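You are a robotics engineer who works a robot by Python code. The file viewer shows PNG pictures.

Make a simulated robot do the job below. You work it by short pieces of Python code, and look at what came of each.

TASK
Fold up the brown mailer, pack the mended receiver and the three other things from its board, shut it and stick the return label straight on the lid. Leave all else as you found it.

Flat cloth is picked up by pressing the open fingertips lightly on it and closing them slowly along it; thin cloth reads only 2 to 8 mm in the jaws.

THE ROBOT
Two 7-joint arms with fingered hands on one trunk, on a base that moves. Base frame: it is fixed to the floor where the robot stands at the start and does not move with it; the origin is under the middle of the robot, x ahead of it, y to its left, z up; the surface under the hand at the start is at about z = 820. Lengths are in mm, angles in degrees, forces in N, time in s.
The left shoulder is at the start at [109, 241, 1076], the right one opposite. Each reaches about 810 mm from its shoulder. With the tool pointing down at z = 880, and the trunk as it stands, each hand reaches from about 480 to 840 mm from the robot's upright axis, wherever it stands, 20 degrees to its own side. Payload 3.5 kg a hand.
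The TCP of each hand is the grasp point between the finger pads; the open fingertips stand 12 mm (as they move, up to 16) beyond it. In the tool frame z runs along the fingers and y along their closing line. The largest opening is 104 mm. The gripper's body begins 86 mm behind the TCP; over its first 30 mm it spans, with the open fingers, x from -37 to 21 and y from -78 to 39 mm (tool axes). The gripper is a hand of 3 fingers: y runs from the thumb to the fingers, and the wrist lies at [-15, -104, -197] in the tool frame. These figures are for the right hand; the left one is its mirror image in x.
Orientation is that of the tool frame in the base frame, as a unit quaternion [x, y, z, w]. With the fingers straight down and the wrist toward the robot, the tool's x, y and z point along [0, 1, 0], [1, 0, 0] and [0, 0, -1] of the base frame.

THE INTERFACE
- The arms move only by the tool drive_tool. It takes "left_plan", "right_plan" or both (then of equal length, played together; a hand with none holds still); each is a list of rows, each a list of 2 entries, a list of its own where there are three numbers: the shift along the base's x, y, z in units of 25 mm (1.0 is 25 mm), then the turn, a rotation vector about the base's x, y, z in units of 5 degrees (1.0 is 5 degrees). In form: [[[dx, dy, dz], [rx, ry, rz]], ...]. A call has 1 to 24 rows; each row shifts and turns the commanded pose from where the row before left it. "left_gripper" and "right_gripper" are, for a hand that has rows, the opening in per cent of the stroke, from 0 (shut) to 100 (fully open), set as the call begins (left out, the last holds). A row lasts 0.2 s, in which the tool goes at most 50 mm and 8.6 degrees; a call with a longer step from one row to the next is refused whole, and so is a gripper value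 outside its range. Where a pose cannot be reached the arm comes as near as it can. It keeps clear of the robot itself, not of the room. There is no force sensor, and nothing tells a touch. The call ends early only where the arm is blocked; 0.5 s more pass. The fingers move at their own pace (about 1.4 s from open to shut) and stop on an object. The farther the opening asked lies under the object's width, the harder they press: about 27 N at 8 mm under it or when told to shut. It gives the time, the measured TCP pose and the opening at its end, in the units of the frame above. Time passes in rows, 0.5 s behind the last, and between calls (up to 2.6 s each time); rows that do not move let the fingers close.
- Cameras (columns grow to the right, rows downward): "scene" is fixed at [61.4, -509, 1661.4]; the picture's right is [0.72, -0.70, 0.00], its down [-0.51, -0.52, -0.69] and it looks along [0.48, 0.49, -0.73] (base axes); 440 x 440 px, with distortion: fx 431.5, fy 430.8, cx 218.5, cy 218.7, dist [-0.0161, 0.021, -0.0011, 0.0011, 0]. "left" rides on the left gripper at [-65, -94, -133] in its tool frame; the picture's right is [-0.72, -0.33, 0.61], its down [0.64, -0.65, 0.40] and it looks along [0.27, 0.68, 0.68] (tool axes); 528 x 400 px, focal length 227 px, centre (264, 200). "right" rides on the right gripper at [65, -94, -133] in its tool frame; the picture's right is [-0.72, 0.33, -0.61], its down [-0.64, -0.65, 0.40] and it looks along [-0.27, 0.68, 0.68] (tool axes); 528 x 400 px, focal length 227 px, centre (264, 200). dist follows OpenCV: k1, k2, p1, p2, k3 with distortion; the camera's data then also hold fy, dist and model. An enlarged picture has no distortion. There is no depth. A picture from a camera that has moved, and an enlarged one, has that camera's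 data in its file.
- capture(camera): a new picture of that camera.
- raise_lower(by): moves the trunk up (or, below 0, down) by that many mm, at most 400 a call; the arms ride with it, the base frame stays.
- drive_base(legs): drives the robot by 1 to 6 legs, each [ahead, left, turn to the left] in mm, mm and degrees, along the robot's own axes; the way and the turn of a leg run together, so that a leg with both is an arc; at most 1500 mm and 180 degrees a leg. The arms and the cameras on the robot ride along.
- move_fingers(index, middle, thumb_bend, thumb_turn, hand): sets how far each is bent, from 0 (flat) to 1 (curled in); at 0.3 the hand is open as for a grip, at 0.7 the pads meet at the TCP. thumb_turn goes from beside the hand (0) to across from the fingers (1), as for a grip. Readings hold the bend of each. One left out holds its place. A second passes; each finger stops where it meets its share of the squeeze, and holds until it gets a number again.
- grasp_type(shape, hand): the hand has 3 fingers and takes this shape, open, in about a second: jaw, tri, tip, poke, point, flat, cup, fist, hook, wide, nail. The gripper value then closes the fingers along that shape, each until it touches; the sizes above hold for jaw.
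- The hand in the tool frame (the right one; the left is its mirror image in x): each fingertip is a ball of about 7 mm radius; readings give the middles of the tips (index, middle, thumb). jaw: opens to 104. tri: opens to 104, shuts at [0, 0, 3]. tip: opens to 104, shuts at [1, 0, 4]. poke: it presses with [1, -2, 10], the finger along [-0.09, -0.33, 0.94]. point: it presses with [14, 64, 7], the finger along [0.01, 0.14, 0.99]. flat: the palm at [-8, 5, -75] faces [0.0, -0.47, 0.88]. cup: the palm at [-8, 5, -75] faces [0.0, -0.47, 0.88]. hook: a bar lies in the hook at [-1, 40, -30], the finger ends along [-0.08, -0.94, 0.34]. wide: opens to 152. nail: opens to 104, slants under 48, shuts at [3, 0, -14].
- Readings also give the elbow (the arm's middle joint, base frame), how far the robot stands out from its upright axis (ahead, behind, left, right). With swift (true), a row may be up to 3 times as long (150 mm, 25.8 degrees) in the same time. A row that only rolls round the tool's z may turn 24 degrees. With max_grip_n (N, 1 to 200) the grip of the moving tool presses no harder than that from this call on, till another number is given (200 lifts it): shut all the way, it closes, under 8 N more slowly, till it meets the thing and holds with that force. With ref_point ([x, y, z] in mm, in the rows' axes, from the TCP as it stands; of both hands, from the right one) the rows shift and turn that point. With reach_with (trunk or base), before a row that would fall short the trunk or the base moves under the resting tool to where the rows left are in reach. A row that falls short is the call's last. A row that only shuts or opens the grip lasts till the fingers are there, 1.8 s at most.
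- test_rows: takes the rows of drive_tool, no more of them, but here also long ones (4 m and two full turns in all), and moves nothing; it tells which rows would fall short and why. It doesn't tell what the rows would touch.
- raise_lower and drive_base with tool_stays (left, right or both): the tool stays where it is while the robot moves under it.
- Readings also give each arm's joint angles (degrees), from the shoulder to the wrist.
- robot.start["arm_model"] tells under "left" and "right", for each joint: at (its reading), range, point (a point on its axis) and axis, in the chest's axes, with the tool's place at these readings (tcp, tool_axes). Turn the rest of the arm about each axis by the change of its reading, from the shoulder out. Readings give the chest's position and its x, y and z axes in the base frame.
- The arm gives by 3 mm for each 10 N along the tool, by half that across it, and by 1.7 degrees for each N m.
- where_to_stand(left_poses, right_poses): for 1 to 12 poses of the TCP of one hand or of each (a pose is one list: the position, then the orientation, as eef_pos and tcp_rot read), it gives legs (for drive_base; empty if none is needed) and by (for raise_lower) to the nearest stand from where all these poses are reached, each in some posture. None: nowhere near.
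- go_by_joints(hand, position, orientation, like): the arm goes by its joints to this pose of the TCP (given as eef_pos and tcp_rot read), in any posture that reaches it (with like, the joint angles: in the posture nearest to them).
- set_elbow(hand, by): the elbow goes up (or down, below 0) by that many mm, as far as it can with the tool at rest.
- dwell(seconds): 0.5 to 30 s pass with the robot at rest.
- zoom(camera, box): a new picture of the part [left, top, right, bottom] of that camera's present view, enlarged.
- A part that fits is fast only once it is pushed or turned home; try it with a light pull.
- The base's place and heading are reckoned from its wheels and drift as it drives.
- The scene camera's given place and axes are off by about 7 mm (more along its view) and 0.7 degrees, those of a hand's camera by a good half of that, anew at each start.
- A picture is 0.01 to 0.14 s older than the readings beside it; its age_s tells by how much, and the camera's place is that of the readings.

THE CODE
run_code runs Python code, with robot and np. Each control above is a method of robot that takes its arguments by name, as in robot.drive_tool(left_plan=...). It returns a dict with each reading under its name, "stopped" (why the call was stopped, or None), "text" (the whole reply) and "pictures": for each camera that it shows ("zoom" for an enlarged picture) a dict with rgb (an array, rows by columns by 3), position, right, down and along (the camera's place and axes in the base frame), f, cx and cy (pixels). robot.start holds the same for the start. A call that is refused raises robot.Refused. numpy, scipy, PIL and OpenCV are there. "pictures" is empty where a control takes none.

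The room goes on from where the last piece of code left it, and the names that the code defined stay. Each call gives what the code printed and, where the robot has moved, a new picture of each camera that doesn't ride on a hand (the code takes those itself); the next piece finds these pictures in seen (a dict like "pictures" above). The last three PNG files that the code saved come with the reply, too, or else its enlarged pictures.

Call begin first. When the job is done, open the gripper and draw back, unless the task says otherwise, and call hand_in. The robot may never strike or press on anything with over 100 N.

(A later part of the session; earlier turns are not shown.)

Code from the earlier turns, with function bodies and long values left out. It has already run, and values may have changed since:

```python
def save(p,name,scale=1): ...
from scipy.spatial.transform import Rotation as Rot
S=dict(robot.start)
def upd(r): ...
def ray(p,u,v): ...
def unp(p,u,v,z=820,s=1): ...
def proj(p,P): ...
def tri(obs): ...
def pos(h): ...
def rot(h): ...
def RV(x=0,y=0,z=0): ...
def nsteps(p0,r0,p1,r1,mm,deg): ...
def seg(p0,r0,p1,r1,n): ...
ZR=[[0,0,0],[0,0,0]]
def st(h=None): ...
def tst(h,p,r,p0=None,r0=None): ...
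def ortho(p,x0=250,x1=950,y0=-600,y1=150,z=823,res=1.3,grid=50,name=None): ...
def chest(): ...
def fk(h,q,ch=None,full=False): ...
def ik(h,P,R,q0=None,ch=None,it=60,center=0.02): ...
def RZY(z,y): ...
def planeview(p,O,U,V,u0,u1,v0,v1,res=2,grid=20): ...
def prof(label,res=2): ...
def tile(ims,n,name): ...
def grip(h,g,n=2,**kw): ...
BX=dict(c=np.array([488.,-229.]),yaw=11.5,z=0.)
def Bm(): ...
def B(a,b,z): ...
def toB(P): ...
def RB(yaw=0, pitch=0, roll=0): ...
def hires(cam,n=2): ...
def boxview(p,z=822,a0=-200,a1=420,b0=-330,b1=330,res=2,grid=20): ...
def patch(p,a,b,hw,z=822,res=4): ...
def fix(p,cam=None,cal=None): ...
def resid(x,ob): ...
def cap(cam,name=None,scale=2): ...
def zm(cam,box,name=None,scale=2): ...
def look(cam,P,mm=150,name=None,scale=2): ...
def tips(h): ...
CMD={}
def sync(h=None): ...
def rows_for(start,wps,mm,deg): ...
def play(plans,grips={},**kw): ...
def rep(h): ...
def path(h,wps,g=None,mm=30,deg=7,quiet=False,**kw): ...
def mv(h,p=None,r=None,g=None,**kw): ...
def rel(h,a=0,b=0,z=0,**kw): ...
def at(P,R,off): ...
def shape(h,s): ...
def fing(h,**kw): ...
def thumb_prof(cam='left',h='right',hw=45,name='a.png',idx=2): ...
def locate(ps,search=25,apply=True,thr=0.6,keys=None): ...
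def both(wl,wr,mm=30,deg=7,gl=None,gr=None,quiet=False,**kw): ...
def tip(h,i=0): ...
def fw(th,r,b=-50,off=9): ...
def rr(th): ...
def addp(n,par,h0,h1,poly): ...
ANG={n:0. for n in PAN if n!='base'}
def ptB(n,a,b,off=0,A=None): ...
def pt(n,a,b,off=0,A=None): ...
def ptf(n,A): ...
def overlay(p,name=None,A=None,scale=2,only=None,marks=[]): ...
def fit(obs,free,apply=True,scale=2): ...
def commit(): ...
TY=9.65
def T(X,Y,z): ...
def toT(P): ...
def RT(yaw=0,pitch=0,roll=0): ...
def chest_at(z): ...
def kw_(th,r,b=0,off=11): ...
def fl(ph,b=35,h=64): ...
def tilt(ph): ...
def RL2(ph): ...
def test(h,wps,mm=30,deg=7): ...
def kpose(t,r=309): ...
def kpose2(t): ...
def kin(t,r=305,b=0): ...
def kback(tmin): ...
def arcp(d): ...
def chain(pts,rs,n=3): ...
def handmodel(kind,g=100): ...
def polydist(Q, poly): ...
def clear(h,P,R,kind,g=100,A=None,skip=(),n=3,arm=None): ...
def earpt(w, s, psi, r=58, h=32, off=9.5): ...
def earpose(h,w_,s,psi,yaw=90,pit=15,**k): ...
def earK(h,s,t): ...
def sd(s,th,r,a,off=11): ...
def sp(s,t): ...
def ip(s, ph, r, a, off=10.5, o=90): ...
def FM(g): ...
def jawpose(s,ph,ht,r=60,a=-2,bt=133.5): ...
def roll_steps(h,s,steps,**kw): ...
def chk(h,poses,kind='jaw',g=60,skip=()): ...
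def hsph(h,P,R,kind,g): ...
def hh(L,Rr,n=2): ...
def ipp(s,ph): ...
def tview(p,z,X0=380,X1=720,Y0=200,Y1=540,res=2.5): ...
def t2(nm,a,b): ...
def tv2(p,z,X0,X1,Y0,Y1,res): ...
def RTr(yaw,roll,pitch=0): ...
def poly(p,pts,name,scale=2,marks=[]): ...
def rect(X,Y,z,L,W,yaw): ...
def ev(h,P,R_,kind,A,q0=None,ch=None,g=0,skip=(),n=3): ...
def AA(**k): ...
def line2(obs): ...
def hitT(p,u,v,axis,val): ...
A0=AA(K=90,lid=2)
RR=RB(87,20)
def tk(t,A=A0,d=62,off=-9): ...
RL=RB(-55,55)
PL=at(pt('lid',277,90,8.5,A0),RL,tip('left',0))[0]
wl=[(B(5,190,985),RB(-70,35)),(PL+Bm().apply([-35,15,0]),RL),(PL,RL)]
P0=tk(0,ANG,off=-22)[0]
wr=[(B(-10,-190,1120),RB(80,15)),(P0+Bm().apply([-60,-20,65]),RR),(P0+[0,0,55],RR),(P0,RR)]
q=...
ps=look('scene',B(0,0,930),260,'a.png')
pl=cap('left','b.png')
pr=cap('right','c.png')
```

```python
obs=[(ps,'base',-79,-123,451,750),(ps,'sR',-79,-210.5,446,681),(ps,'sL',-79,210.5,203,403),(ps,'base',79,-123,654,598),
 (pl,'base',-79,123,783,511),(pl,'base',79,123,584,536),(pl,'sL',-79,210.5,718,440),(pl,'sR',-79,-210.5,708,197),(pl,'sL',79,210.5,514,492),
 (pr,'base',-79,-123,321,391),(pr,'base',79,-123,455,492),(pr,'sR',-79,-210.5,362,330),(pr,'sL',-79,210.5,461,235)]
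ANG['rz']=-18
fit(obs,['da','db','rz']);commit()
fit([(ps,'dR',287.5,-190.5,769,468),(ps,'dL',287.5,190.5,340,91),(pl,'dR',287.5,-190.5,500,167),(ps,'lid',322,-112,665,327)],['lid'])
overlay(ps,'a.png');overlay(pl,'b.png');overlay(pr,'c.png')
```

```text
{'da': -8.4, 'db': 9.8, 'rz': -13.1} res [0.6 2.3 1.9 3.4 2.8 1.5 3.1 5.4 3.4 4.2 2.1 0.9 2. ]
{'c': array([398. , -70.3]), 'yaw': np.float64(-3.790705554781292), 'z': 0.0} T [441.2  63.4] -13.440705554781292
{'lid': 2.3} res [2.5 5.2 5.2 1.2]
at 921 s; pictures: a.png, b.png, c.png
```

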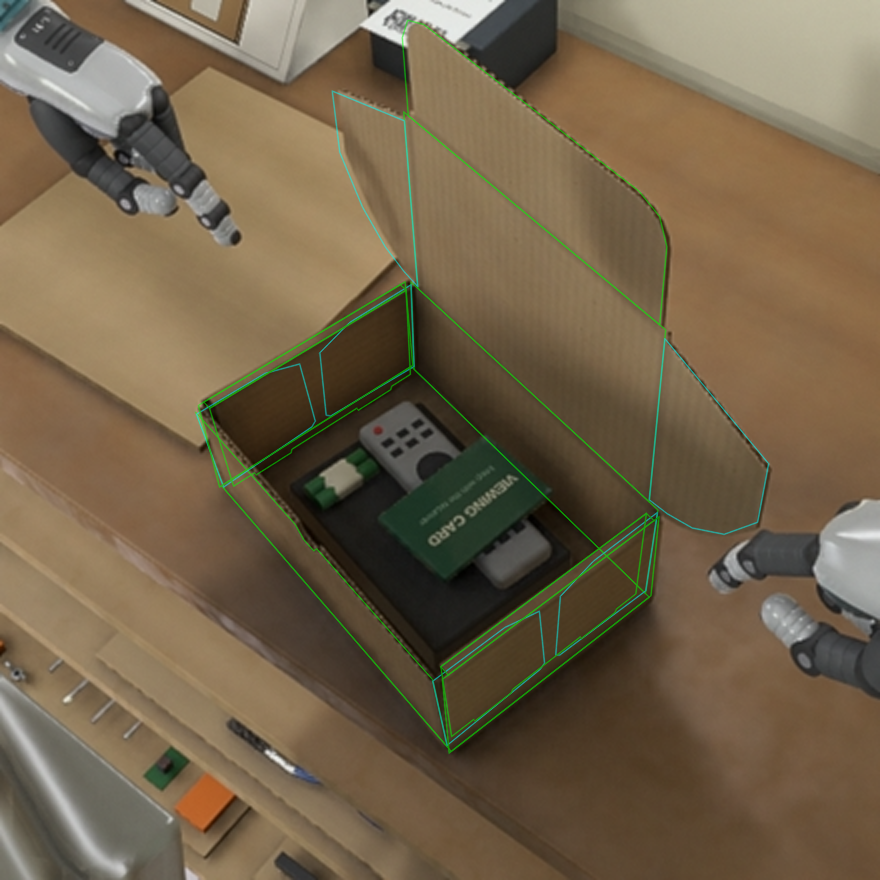

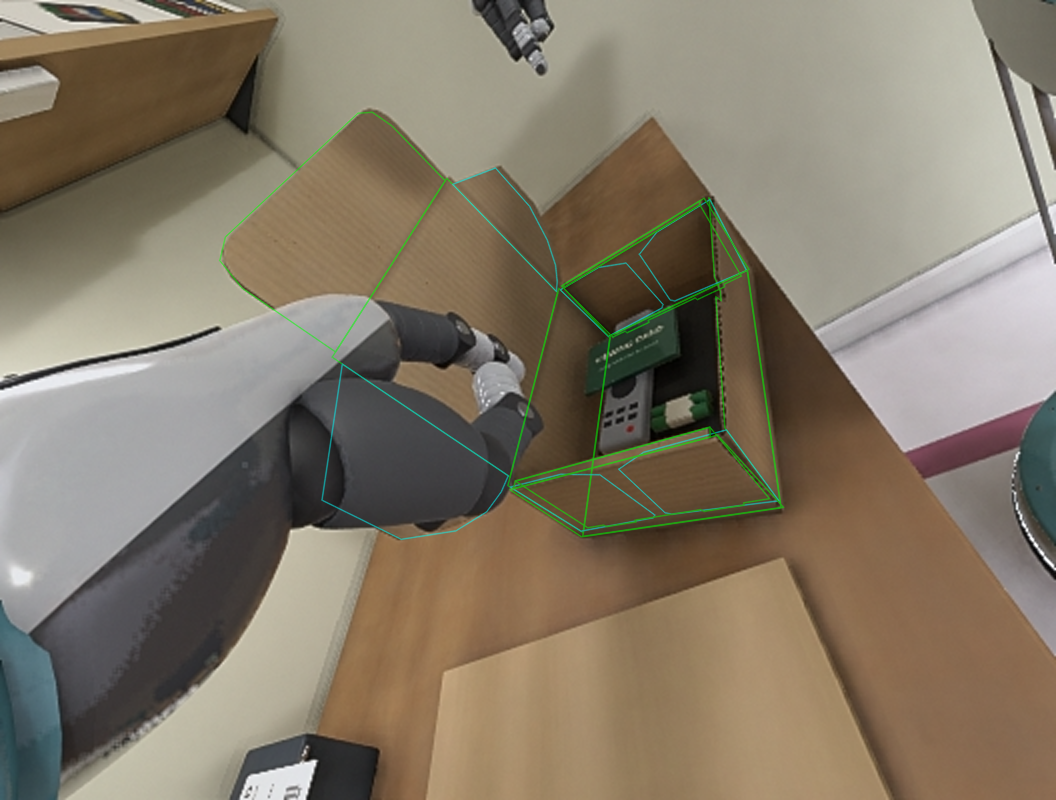

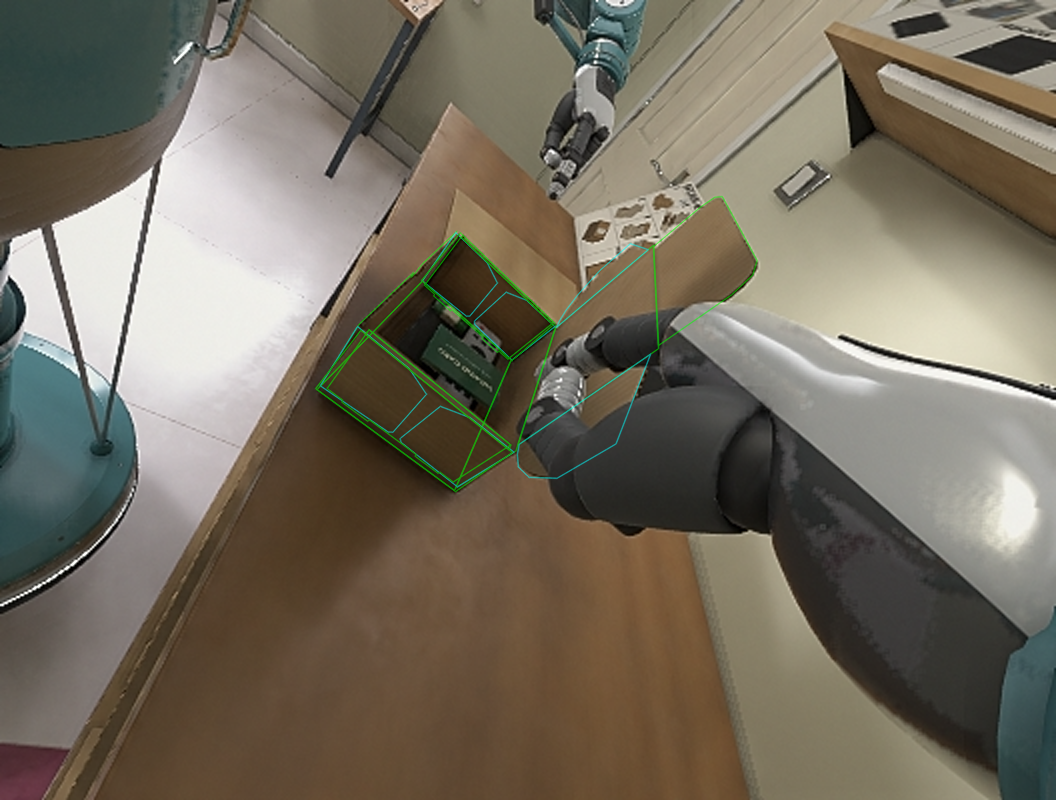

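```python
shape('left','jaw');shape('right','jaw')
upd(robot.drive_tool(left_plan=[ZR]*4,right_plan=[ZR]*4,left_gripper=34,right_gripper=34));upd(robot.dwell(seconds=1.5));sync('left');sync('right');print(S['left_fingertips'],S['right_fingertips'])
def wall(s,z,a=-25): return (B(a,s*120.5,z),RB(-s*90))
for h,s in (('left',1),('right',-1)): print(ev(h,*wall(s,884),'jaw',ANG,g=34,skip=('oL','oR','iL','iR','sL','sR','eFL','eFR','eKL','eKR'))[1])
both([wall(1,960)],[wall(-1,960)],quiet=True)
both([wall(1,884)],[wall(-1,884)],mm=12)
upd(robot.drive_tool(left_plan=[ZR]*4,right_plan=[ZR]*4,left_gripper=0,right_gripper=0,max_grip_n=10));print(S['left_grip_width'],S['right_grip_width'],toB(tips('left')),toB(tips('right')))
c0=np.array(BX['c']);y0=BX['yaw'];c1=T(456,48,0)[:2]
wl=[];wr=[]
for f in np.linspace(0,1,6)[1:]:
    BX['c']=c0+(c1-c0)*f;BX['yaw']=y0+(TY-y0)*f;wl.append(wall(1,884));wr.append(wall(-1,884))
both(wl,wr,mm=6,deg=2)
upd(robot.drive_tool(left_plan=[ZR]*3,right_plan=[ZR]*3,left_gripper=30,right_gripper=30))
both([wall(1,970)],[wall(-1,970)],mm=20)
pl=cap('left');pr=cap('right');ps=look('scene',B(0,0,930),260)
overlay(ps,'a.png');overlay(pl,'b.png');overlay(pr,'c.png')
```

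```text
[[-6.2, 24.9, 3.7], [11.0, 24.2, 3.8], [0.0, -26.6, 3.9]] [[5.9, 24.7, 4.5], [-11.6, 23.7, 4.2], [0.3, -25.7, 2.0]]
e 0 m 40 elb [168, 305, 1064] | index-F 44 middle-base 50 index-base 50
e 0 m 23 elb [267, -543, 1010] | index-F 44 middle-base 50 index-base 50
left B [-24.9 119.6 882.4] err [ 0.1 -0.9 -1.6] rot 0.3 w 35.3 J [67, 44, -64, 97, 99, -75, -58] elb [165, 303, 1064]
right B [ -24.4 -121.3  883.6] err [ 0.6 -0.8 -0.4] rot 0.4 w 34.7 J [48, 40, -49, 121, 68, -74, -15] elb [261, -537, 1000]
2.4 8.6 [[-30.5 112.5 876.9]
 [-13.9 111.9 878.8]
 [-25.6 132.6 879.8]] [[ -30.2 -108.9  879.5]
 [ -12.9 -108.8  879.5]
 [ -24.8 -129.8  882.2]]
left B [-23.4 120.3 882. ] err [ 1.6 -0.2 -2. ] rot 0.3 w 2.2 J [64, 46, -64, 106, 90, -67, -39] elb [152, 314, 1063]
right B [ -22.  -120.8  884.2] err [ 3.  -0.3  0.2] rot 0.4 w 8.6 J [54, 38, -48, 105, 82, -78, -40] elb [281, -525, 1011]
left B [-24.8 119.4 969.9] err [ 0.2 -1.1 -0.1] rot 0.2 w 28.9 J [73, 46, -59, 110, 97, -75, -32] elb [166, 316, 1092]
right B [ -23.  -121.7  969.8] err [ 2.  -1.2 -0.2] rot 0.4 w 31.6 J [63, 37, -44, 108, 88, -87, -32] elb [306, -518, 1049]
at 938 s; pictures: scene, a.png, b.png, c.png
```

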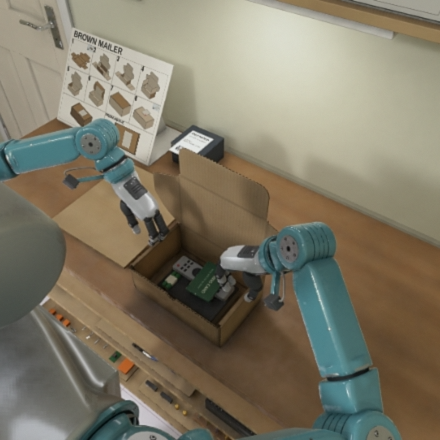

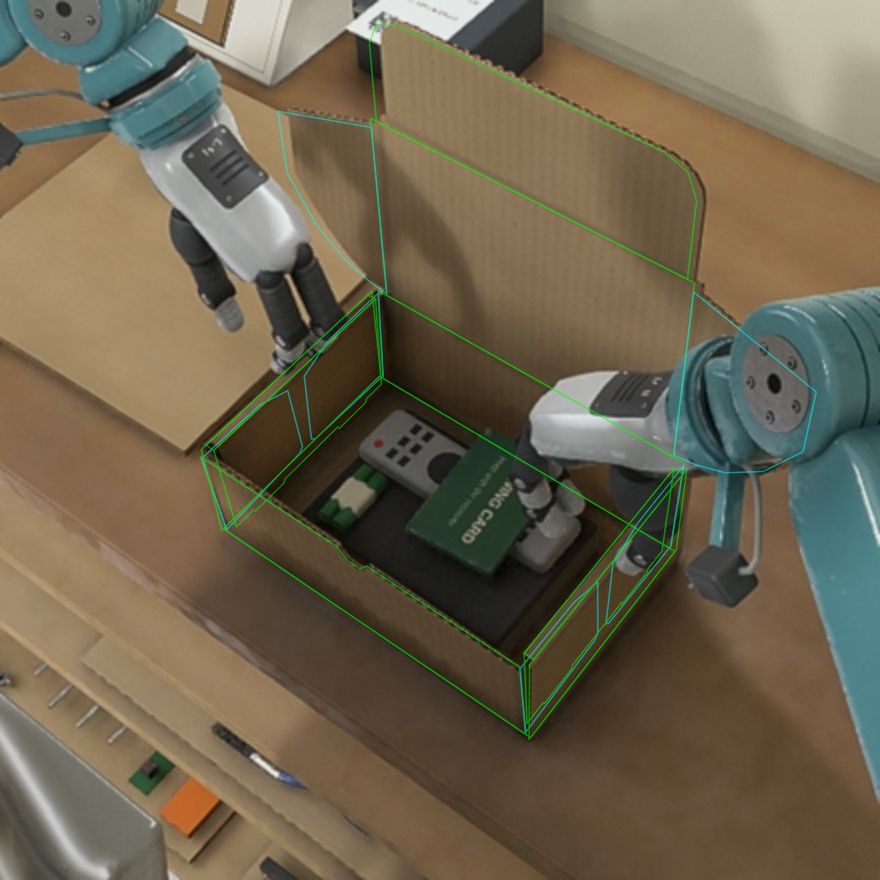

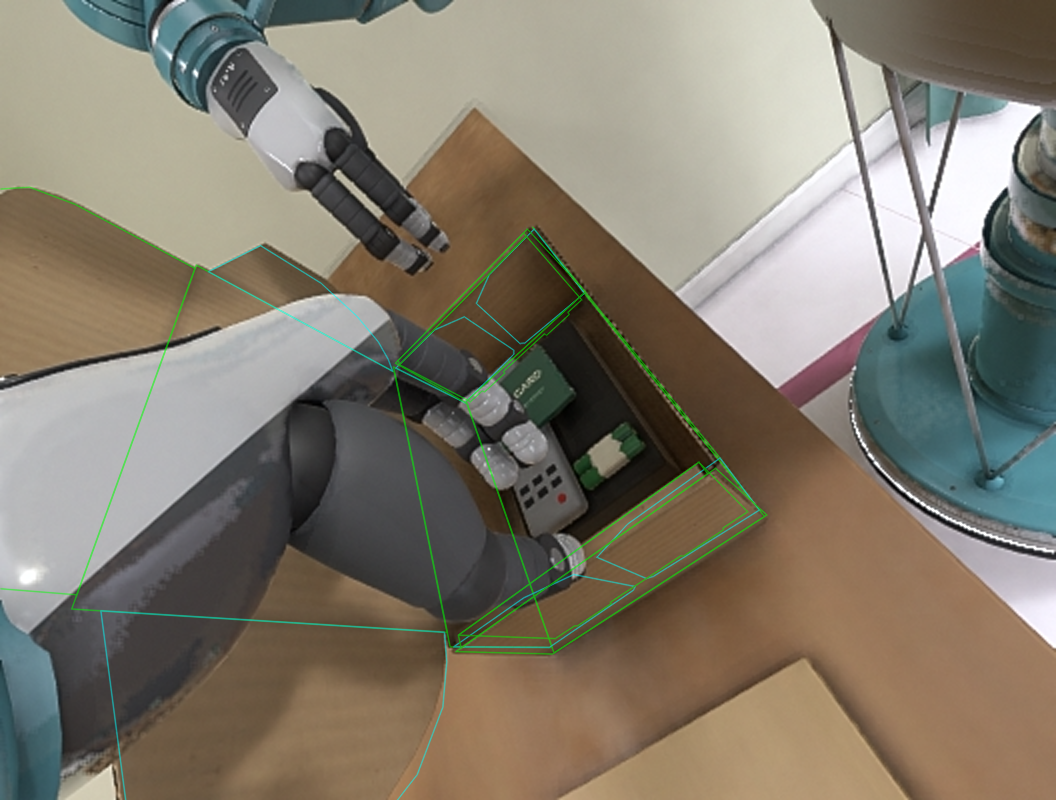

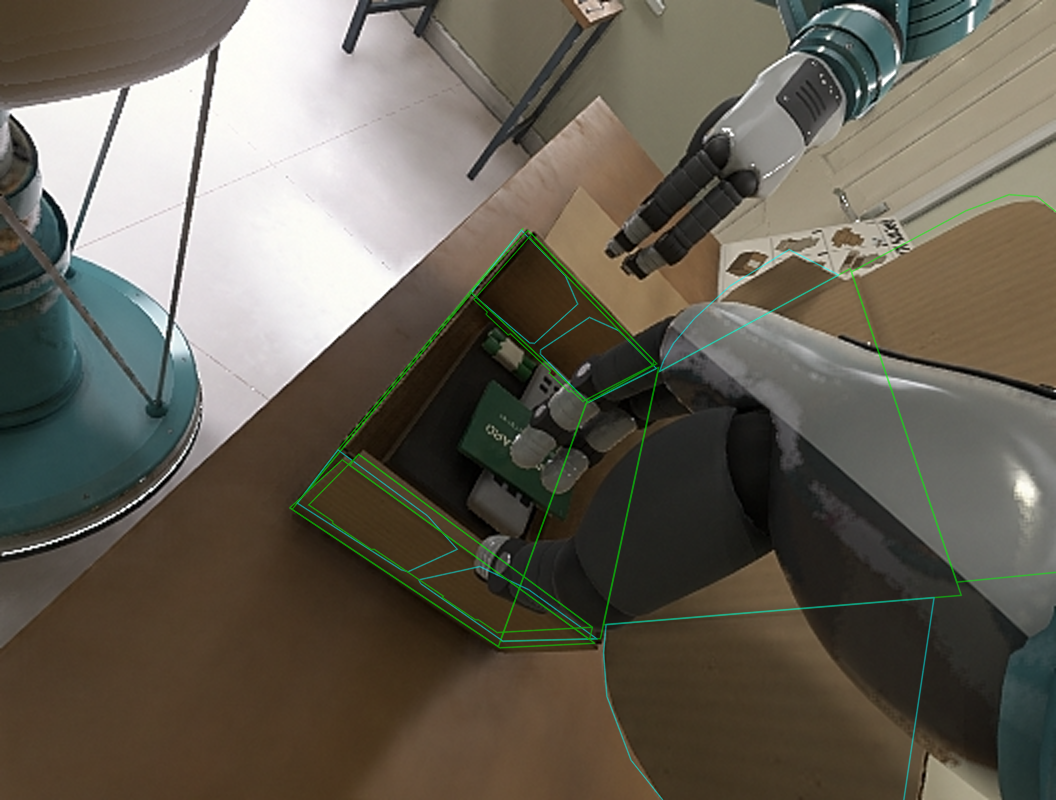

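```python
chain_=[(2,0,12),(8,12,12),(12,26,8),(13,42,3),(12,58,-3),(10,74,-8),(8,88,-12),(6,101,-16),(4,113,-20)]
def tp(l,f,lead,roll,b=-62,d=60,K=89):
    A=AA(K=K,lid=l-(K-90),tuck=f);R_=RB(0,l+f+lead,roll)
    return at(pt('tuck',322+d,b,0,A),R_,[0,0,3.5]),A
for roll,b in ((0,-20),(25,-50),(45,-72),(70,-86)):
    q=None;print('roll',roll)
    for l,f,lead in chain_[::2]:
        (P,R_),A=tp(l,f,lead,roll,b);q,s=ev('right',P,R_,'jaw',A,q,g=2,skip=('tuck',));print('  ',l,f,np.round(q).astype(int).tolist(),s,hh((*wall(1,884),'jaw',5),(P,R_,'jaw',2),1))
```

```text
roll 0
   2 0 [103, 15, -72, 105, 46, -102, 77] e 0 m 13 elb [366, -396, 1208] | thumb-lid 52 middle-lid 53 index-lid 54 Lwrist-Rcam 172
   12 26 [116, 12, -104, 133, 22, -113, 114] e 0 m 2 elb [356, -380, 1261] | middle-lid 53 thumb-lid 53 index-lid 54 Lpalm-Rthumb 162
   12 58 [141, -23, -137, 133, 40, -115, 168] e 6 m 0 elb [254, -223, 1346] | middle-lid 52 index-lid 53 thumb-lid 55 Lpalm-Rthumb 134
   8 88 [136, -23, -145, 128, 30, -115, 167] e 34 m 0 elb [270, -224, 1327] | middle-lid 51 index-lid 52 thumb-lid 57 Lindex-Rcam 99
   4 113 [131, -23, -147, 120, 26, -115, 161] e 50 m 0 elb [283, -222, 1304] | cam-F 9 wrist-F 19 wrist-table 39 Lindex-Rcam 65
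roll 25
   2 0 [82, 29, -51, 117, 45, -87, 75] e 0 m 27 elb [349, -474, 1118] | middle-lid 49 thumb-lid 52 index-lid 56 Lpalm-Rthumb 210
   12 26 [66, 37, -64, 144, -3, -81, 83] e 3 m 0 elb [311, -513, 1052] | middle-lid 49 thumb-lid 53 index-lid 57 Lmiddle-Rthumb 182
   12 58 [46, 40, -71, 142, -48, -64, 87] e 0 m 2 elb [248, -535, 985] | middle-lid 48 thumb-lid 55 index-lid 56 Lmiddle-Rthumb 162
   8 88 [36, 39, -70, 127, -85, -54, 108] e 0 m 17 elb [214, -537, 959] | middle-lid 47 index-lid 55 thumb-lid 56 Lmiddle-Rthumb 144
   4 113 [41, 36, -76, 111, -106, -62, 126] e 0 m 33 elb [231, -522, 962] | wrist-F 5 wrist-eFR 7 wrist-oR 8 Lmiddle-Rthumb 134
roll 45
   2 0 [64, 36, -36, 120, 51, -69, 71] e 0 m 24 elb [310, -517, 1054] | middle-lid 46 thumb-lid 52 index-lid 58 Lmiddle-Rthumb 224
   12 26 [36, 42, -33, 141, 12, -45, 70] e 0 m 3 elb [223, -557, 980] | middle-lid 46 thumb-lid 53 index-lid 58 Lmiddle-Rthumb 198
   12 58 [13, 34, -27, 137, -15, -14, 65] e 0 m 7 elb [137, -541, 926] | middle-lid 45 arm-table 53 thumb-lid 55 Lmiddle-Rthumb 179
   8 88 [6, 21, -19, 122, -26, 17, 57] e 0 m 22 elb [93, -484, 892] | arm-table 20 middle-lid 44 middle-dR 54 Lmiddle-Rthumb 165
   4 113 [9, 13, -16, 106, -24, 39, 46] e 0 m 36 elb [105, -446, 883] | arm-table 11 cam-F 14 cam-eFR 16 Lmiddle-Rthumb 158
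roll 70
   2 0 [48, 41, -28, 116, 68, -40, 62] e 0 m 28 elb [263, -548, 1012] | middle-lid 44 thumb-lid 51 middle-dR 55 Lmiddle-Rthumb 233
   12 26 [34, 52, -35, 126, 66, -2, 36] e 0 m 18 elb [206, -599, 1010] | middle-lid 44 thumb-lid 52 middle-dR 54 Lmiddle-Rthumb 209
   12 58 [42, 57, -57, 119, 50, 29, 33] e 0 m 25 elb [215, -611, 1035] | middle-lid 42 middle-dR 51 thumb-lid 55 Lmiddle-Rthumb 191
   8 88 [44, 51, -62, 105, 34, 46, 32] e 0 m 39 elb [229, -587, 1017] | middle-lid 41 middle-dR 48 thumb-lid 56 Lmiddle-Rthumb 178
   4 113 [46, 44, -62, 90, 23, 60, 32] e 0 m 54 elb [246, -555, 1000] | middle-lid 38 middle-dR 43 thumb-lid 48 Lmiddle-Rthumb 171
at 938 s; pictures: none, as the robot has not moved
```

```python
chain_=[(0,0,0),(6,12,6),(10,26,5),(11,42,3),(11,58,0),(10,74,0),(8,88,0),(6,101,0),(4,113,0)]
def tps(l,f,lead): return tp(l,f,lead,70,-86,58)[0]
P0,R0_=tps(0,0,0);zt=R0_.apply([0,0,1])
wr=[(B(-25,-200,1010),RB(80,5)),(B(10,-200,1090),Rot.from_quat(RB(0,0,70).as_quat())),(P0-zt*55,R0_)]
# smooth in-between orientation
from scipy.spatial.transform import Slerp
sl=Slerp([0,1],Rot.concatenate([RB(90),R0_]));wr=[(B(-25,-190,1020),sl(0.15)),(B(0,-200,1100),sl(0.55)),(P0-zt*60,R0_)]
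q=None
for P,R_ in wr: q,s=ev('right',P,R_,'jaw',ANG,q,g=35);print(np.round(q).astype(int).tolist(),s)
ok=test('right',wr+[(P0,R0_)]+[tps(*c) for c in chain_[1:]])
if ok:
    mv('left',*wall(1,884),g=32,mm=15);grip('left',0,4,max_grip_n=12);print(S['left_grip_width'])
    path('right',wr,g=35)
    pr=cap('right');overlay(pr,'a.png',marks=[P0])
    pl=cap('left');overlay(pl,'b.png',marks=[P0])
```

```text
[65, 51, -40, 105, 106, -83, -29] e 0 m 32 elb [279, -582, 1083] | middle-dR 74 middle-lid 82 middle-tuck 84
[59, 56, -28, 102, 115, -71, 2] e 0 m 42 elb [254, -607, 1083] | middle-dR 77 middle-tuck 87 index-tuck 89
[62, 54, -37, 109, 91, -43, 64] e 0 m 35 elb [266, -596, 1083] | middle-tuck 36 index-tuck 37 thumb-tuck 43
every row is in reach
left B [-24.7 119.4 883.2] err [ 0.3 -1.1 -0.8] rot 0.2 w 30.3 J [64, 46, -64, 107, 90, -66, -39] elb [152, 312, 1059]
2.9
right B [  82.1 -147.4 1145. ] err [ 1.5 -1.7 -1.2] rot 0.2 w 36.0 J [58, 51, -31, 108, 88, -48, 64] elb [271, -584, 1069]
at 947 s; pictures: scene, a.png, b.png
```

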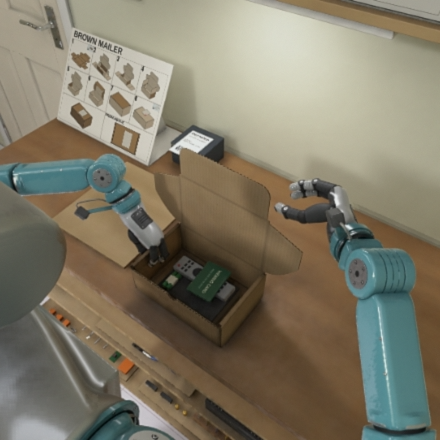

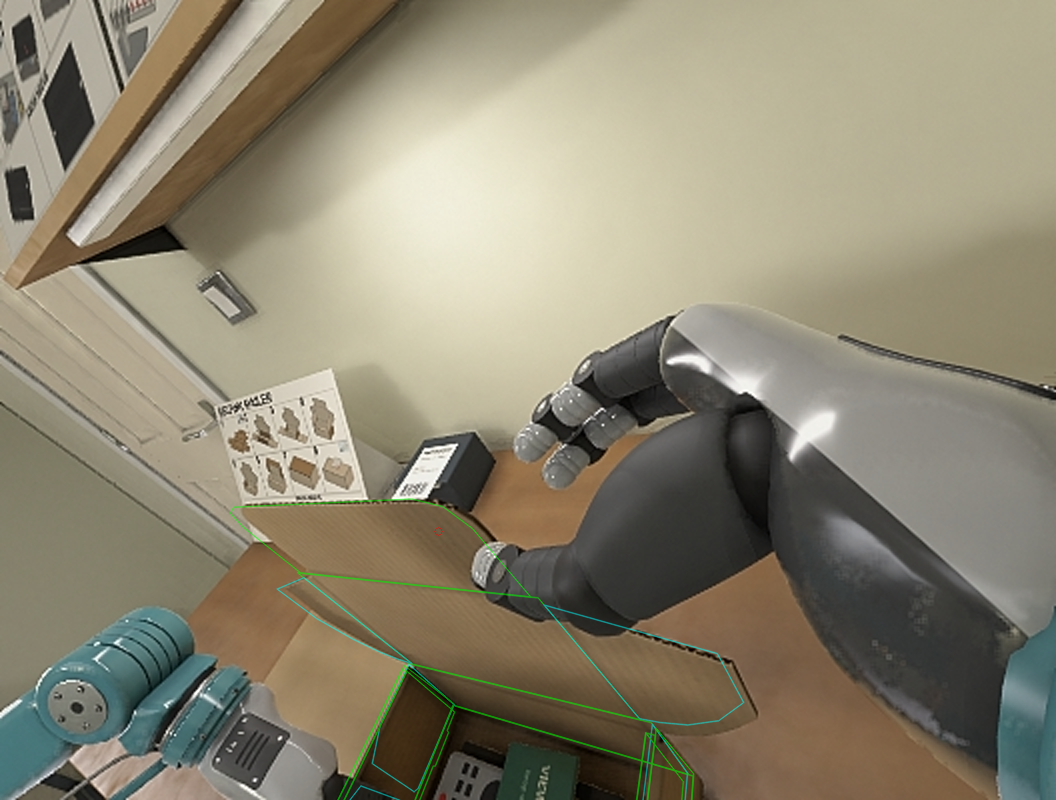

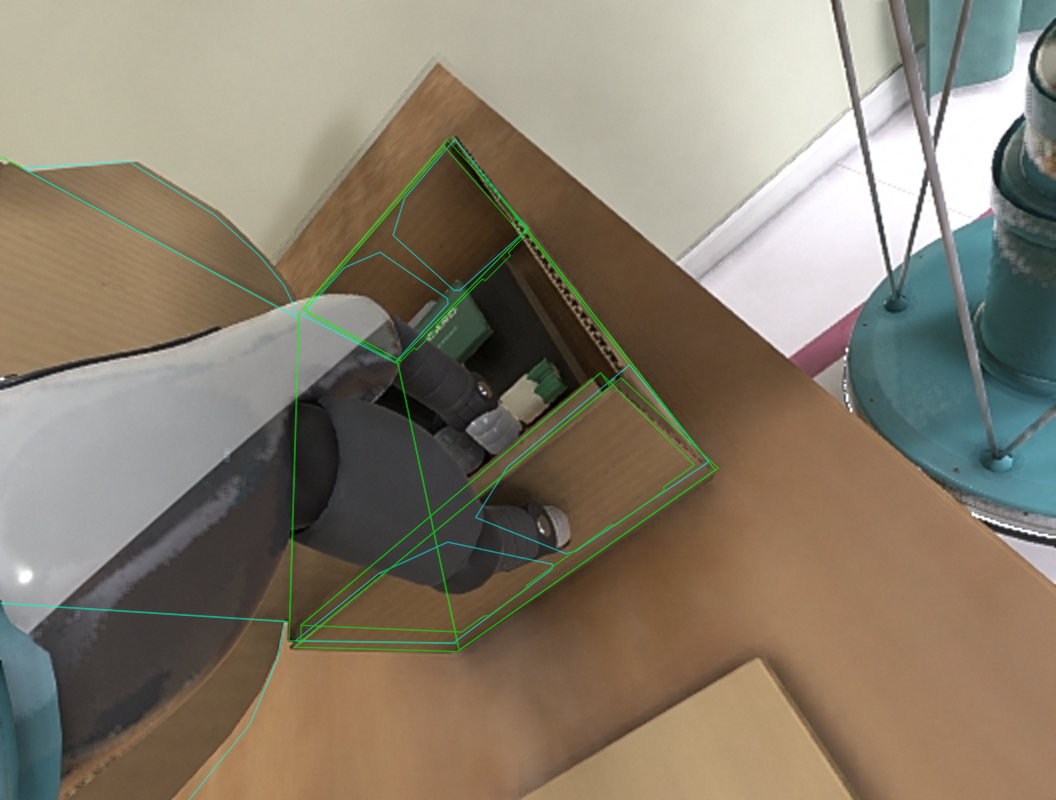

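```python
BX['c']=B(0,-1.5,0)[:2]
P0,R0_=tps(0,0,0)
mv('right',P0,R0_,mm=12)
grip('right',0,4,max_grip_n=22);print(S['right_grip_width'],toB(tips('right')))
path('right',[tps(*c) for c in chain_[1:5]],mm=8,deg=4);print(S['right_grip_width'])
A=tp(11,58,0,70)[1]
ps=look('scene',B(20,0,1000),240);overlay(ps,'a.png',A=A)
pr=cap('right');overlay(pr,'b.png',A=A)
```

```text
right B [  82.9  -89.6 1126.6] err [ 2.3 -0.4  0.9] rot 0.3 w 36.0 J [59, 45, -37, 111, 75, -45, 73] elb [282, -559, 1053]
0.9 [[  85.2  -85.8 1129.8]
 [  86.7  -90.1 1116.8]
 [  73.9  -88.6 1125.7]]
right B [  -6.   -90.2 1089.2] err [-1.7 -0.9  4.3] rot 0.8 w 0.1 J [36, 54, -48, 118, 38, 27, 42] elb [209, -601, 1012]
0.1
at 955 s; pictures: scene, a.png, b.png
```

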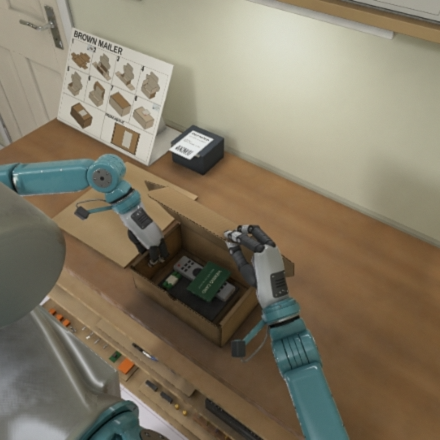

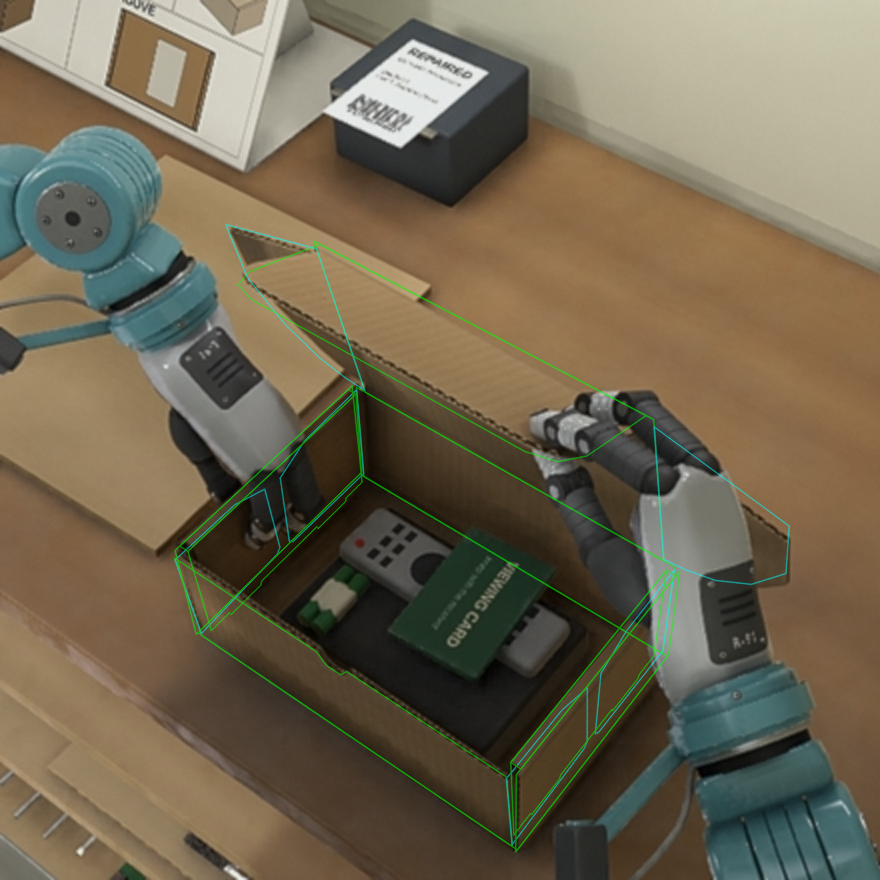

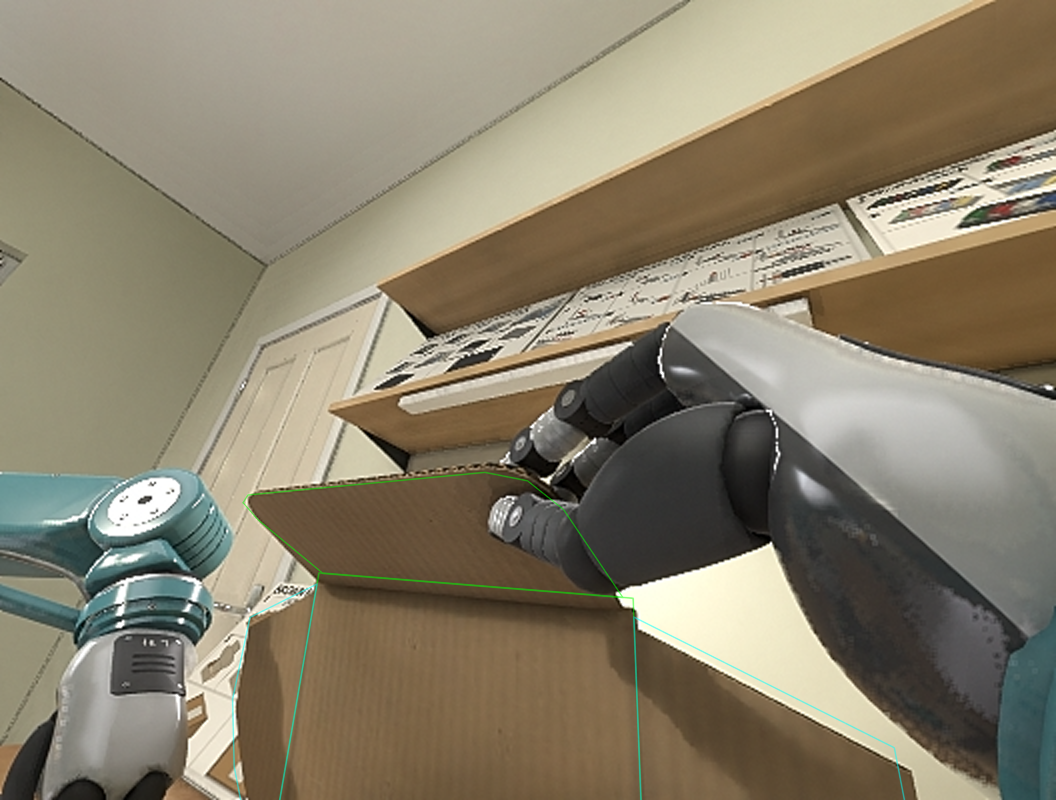

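```python
path('right',[tps(*c) for c in chain_[5:]],mm=8,deg=4);print(S['right_grip_width'])
A=tp(4,113,0,70)[1]
ps=look('scene',B(20,0,1000),240);overlay(ps,'a.png',A=A)
pr=cap('right');overlay(pr,'b.png',A=A)
```

```text
right B [  17.   -89.2 1039.2] err [ 0.   0.1 -0. ] rot 0.6 w 0.0 J [46, 35, -54, 78, 8, 75, 29] elb [261, -519, 982]
0.0
at 958 s; pictures: scene, a.png, b.png
```

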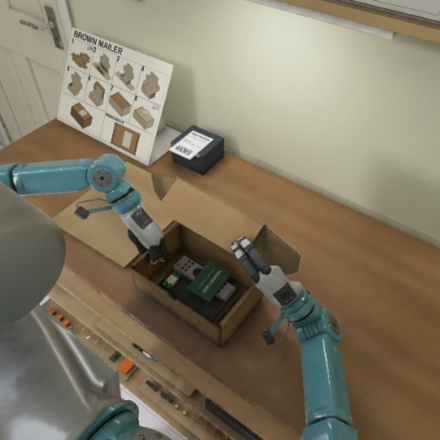

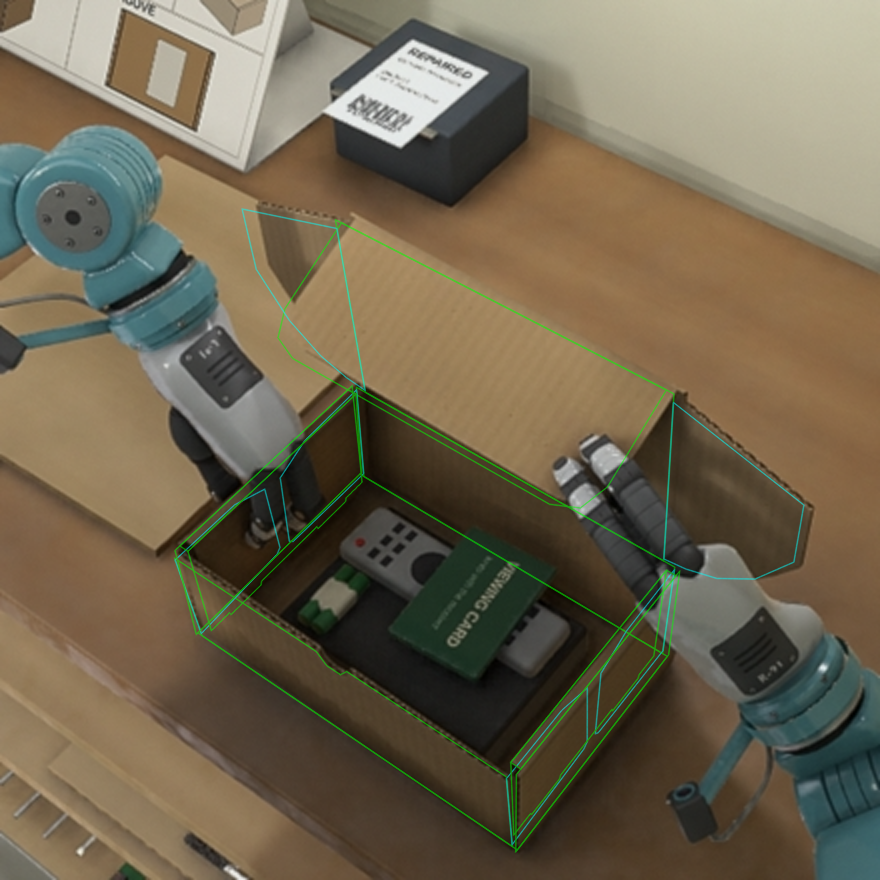

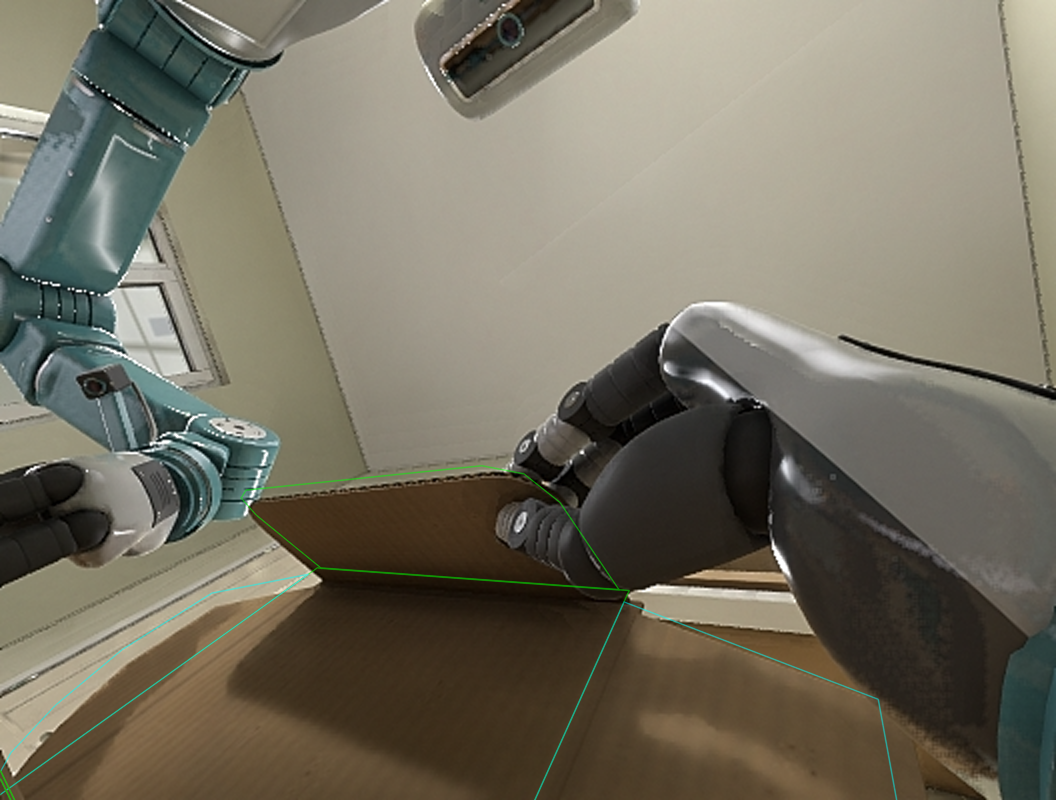

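```python
path('right',[tps(3,100,0),tps(2,86,0),tps(1,73,0)],mm=10,deg=5)
grip('right',36,3)
zt=CMD['right'][1].apply([0,0,1])
mv('right',CMD['right'][0]-zt*60,mm=15)
A=AA(K=88,lid=2,tuck=71)
ps=look('scene',B(20,0,1000),240);overlay(ps,'a.png',A=A)
pr=cap('right');overlay(pr,'b.png',A=A)
def fp(s,l,d,lead,al=100,out=54,roll=0,K=89):
    n='dL' if s>0 else 'dR';A=AA(K=K,lid=l-(K-90),tuck=71,dL=d,dR=d)
    # hand: z along the flap toward its crease, y along its outer normal; then turned about the crease by lead
    Rm=Rot.from_matrix(ptf(n,A)[0]);z=Rm.apply([0,-s,0]);y=Rm.apply([0,0,-1]);c=Rm.apply([1,0,0])
    R_=Rot.from_rotvec(c*np.radians(lead)*s)*Rot.from_matrix(np.c_[np.cross(y,z),y,z]);R_=R_*RV(y=roll*s)
    return at(pt(n,167.5+al,s*(112+out),0,A),Bm()*R_,[0,0,3.5]),A
for l,d,lead,roll in ((0,0,0,0),(0,0,20,0),(0,90,0,0),(0,90,0,20),(40,90,0,0)):
    (P,R_),A=fp(-1,l,d,lead,roll=roll);print(l,d,lead,roll,toB(P),'z',np.round((Bm().inv()*R_).apply([0,0,1]),2),'y',np.round((Bm().inv()*R_).apply([0,1,0]),2))
```

```text
right B [  22.3  -88.8 1084.3] err [1.3 0.5 1.5] rot 0.1 w 0.0 J [41, 50, -51, 109, 30, 32, 47] elb [226, -584, 1008]
right B [   3.  -145.7 1089.6] err [ 1.7 -0.1  1.2] rot 0.1 w 36.9 J [36, 60, -48, 111, 32, 40, 50] elb [197, -628, 1040]
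0 0 0 0 [  80.5 -169.5 1012. ] z [ 0.  1. -0.] y [ 1.  0. -0.]
0 0 20 0 [  79.3 -169.3 1012. ] z [ 0.3  0.9 -0. ] y [ 0.9 -0.3 -0. ]
0 90 0 0 [  23. -112. 1012.] z [1. 0. 0.] y [ 0. -1. -0.]
0 90 0 20 [  23.3 -112.  1013.2] z [ 0.9  0.  -0.3] y [ 0. -1. -0.]
40 90 0 0 [ -27.8 -112.   951.6] z [0.8 0.  0.6] y [ 0. -1.  0.]
at 963 s; pictures: scene, a.png, b.png
```

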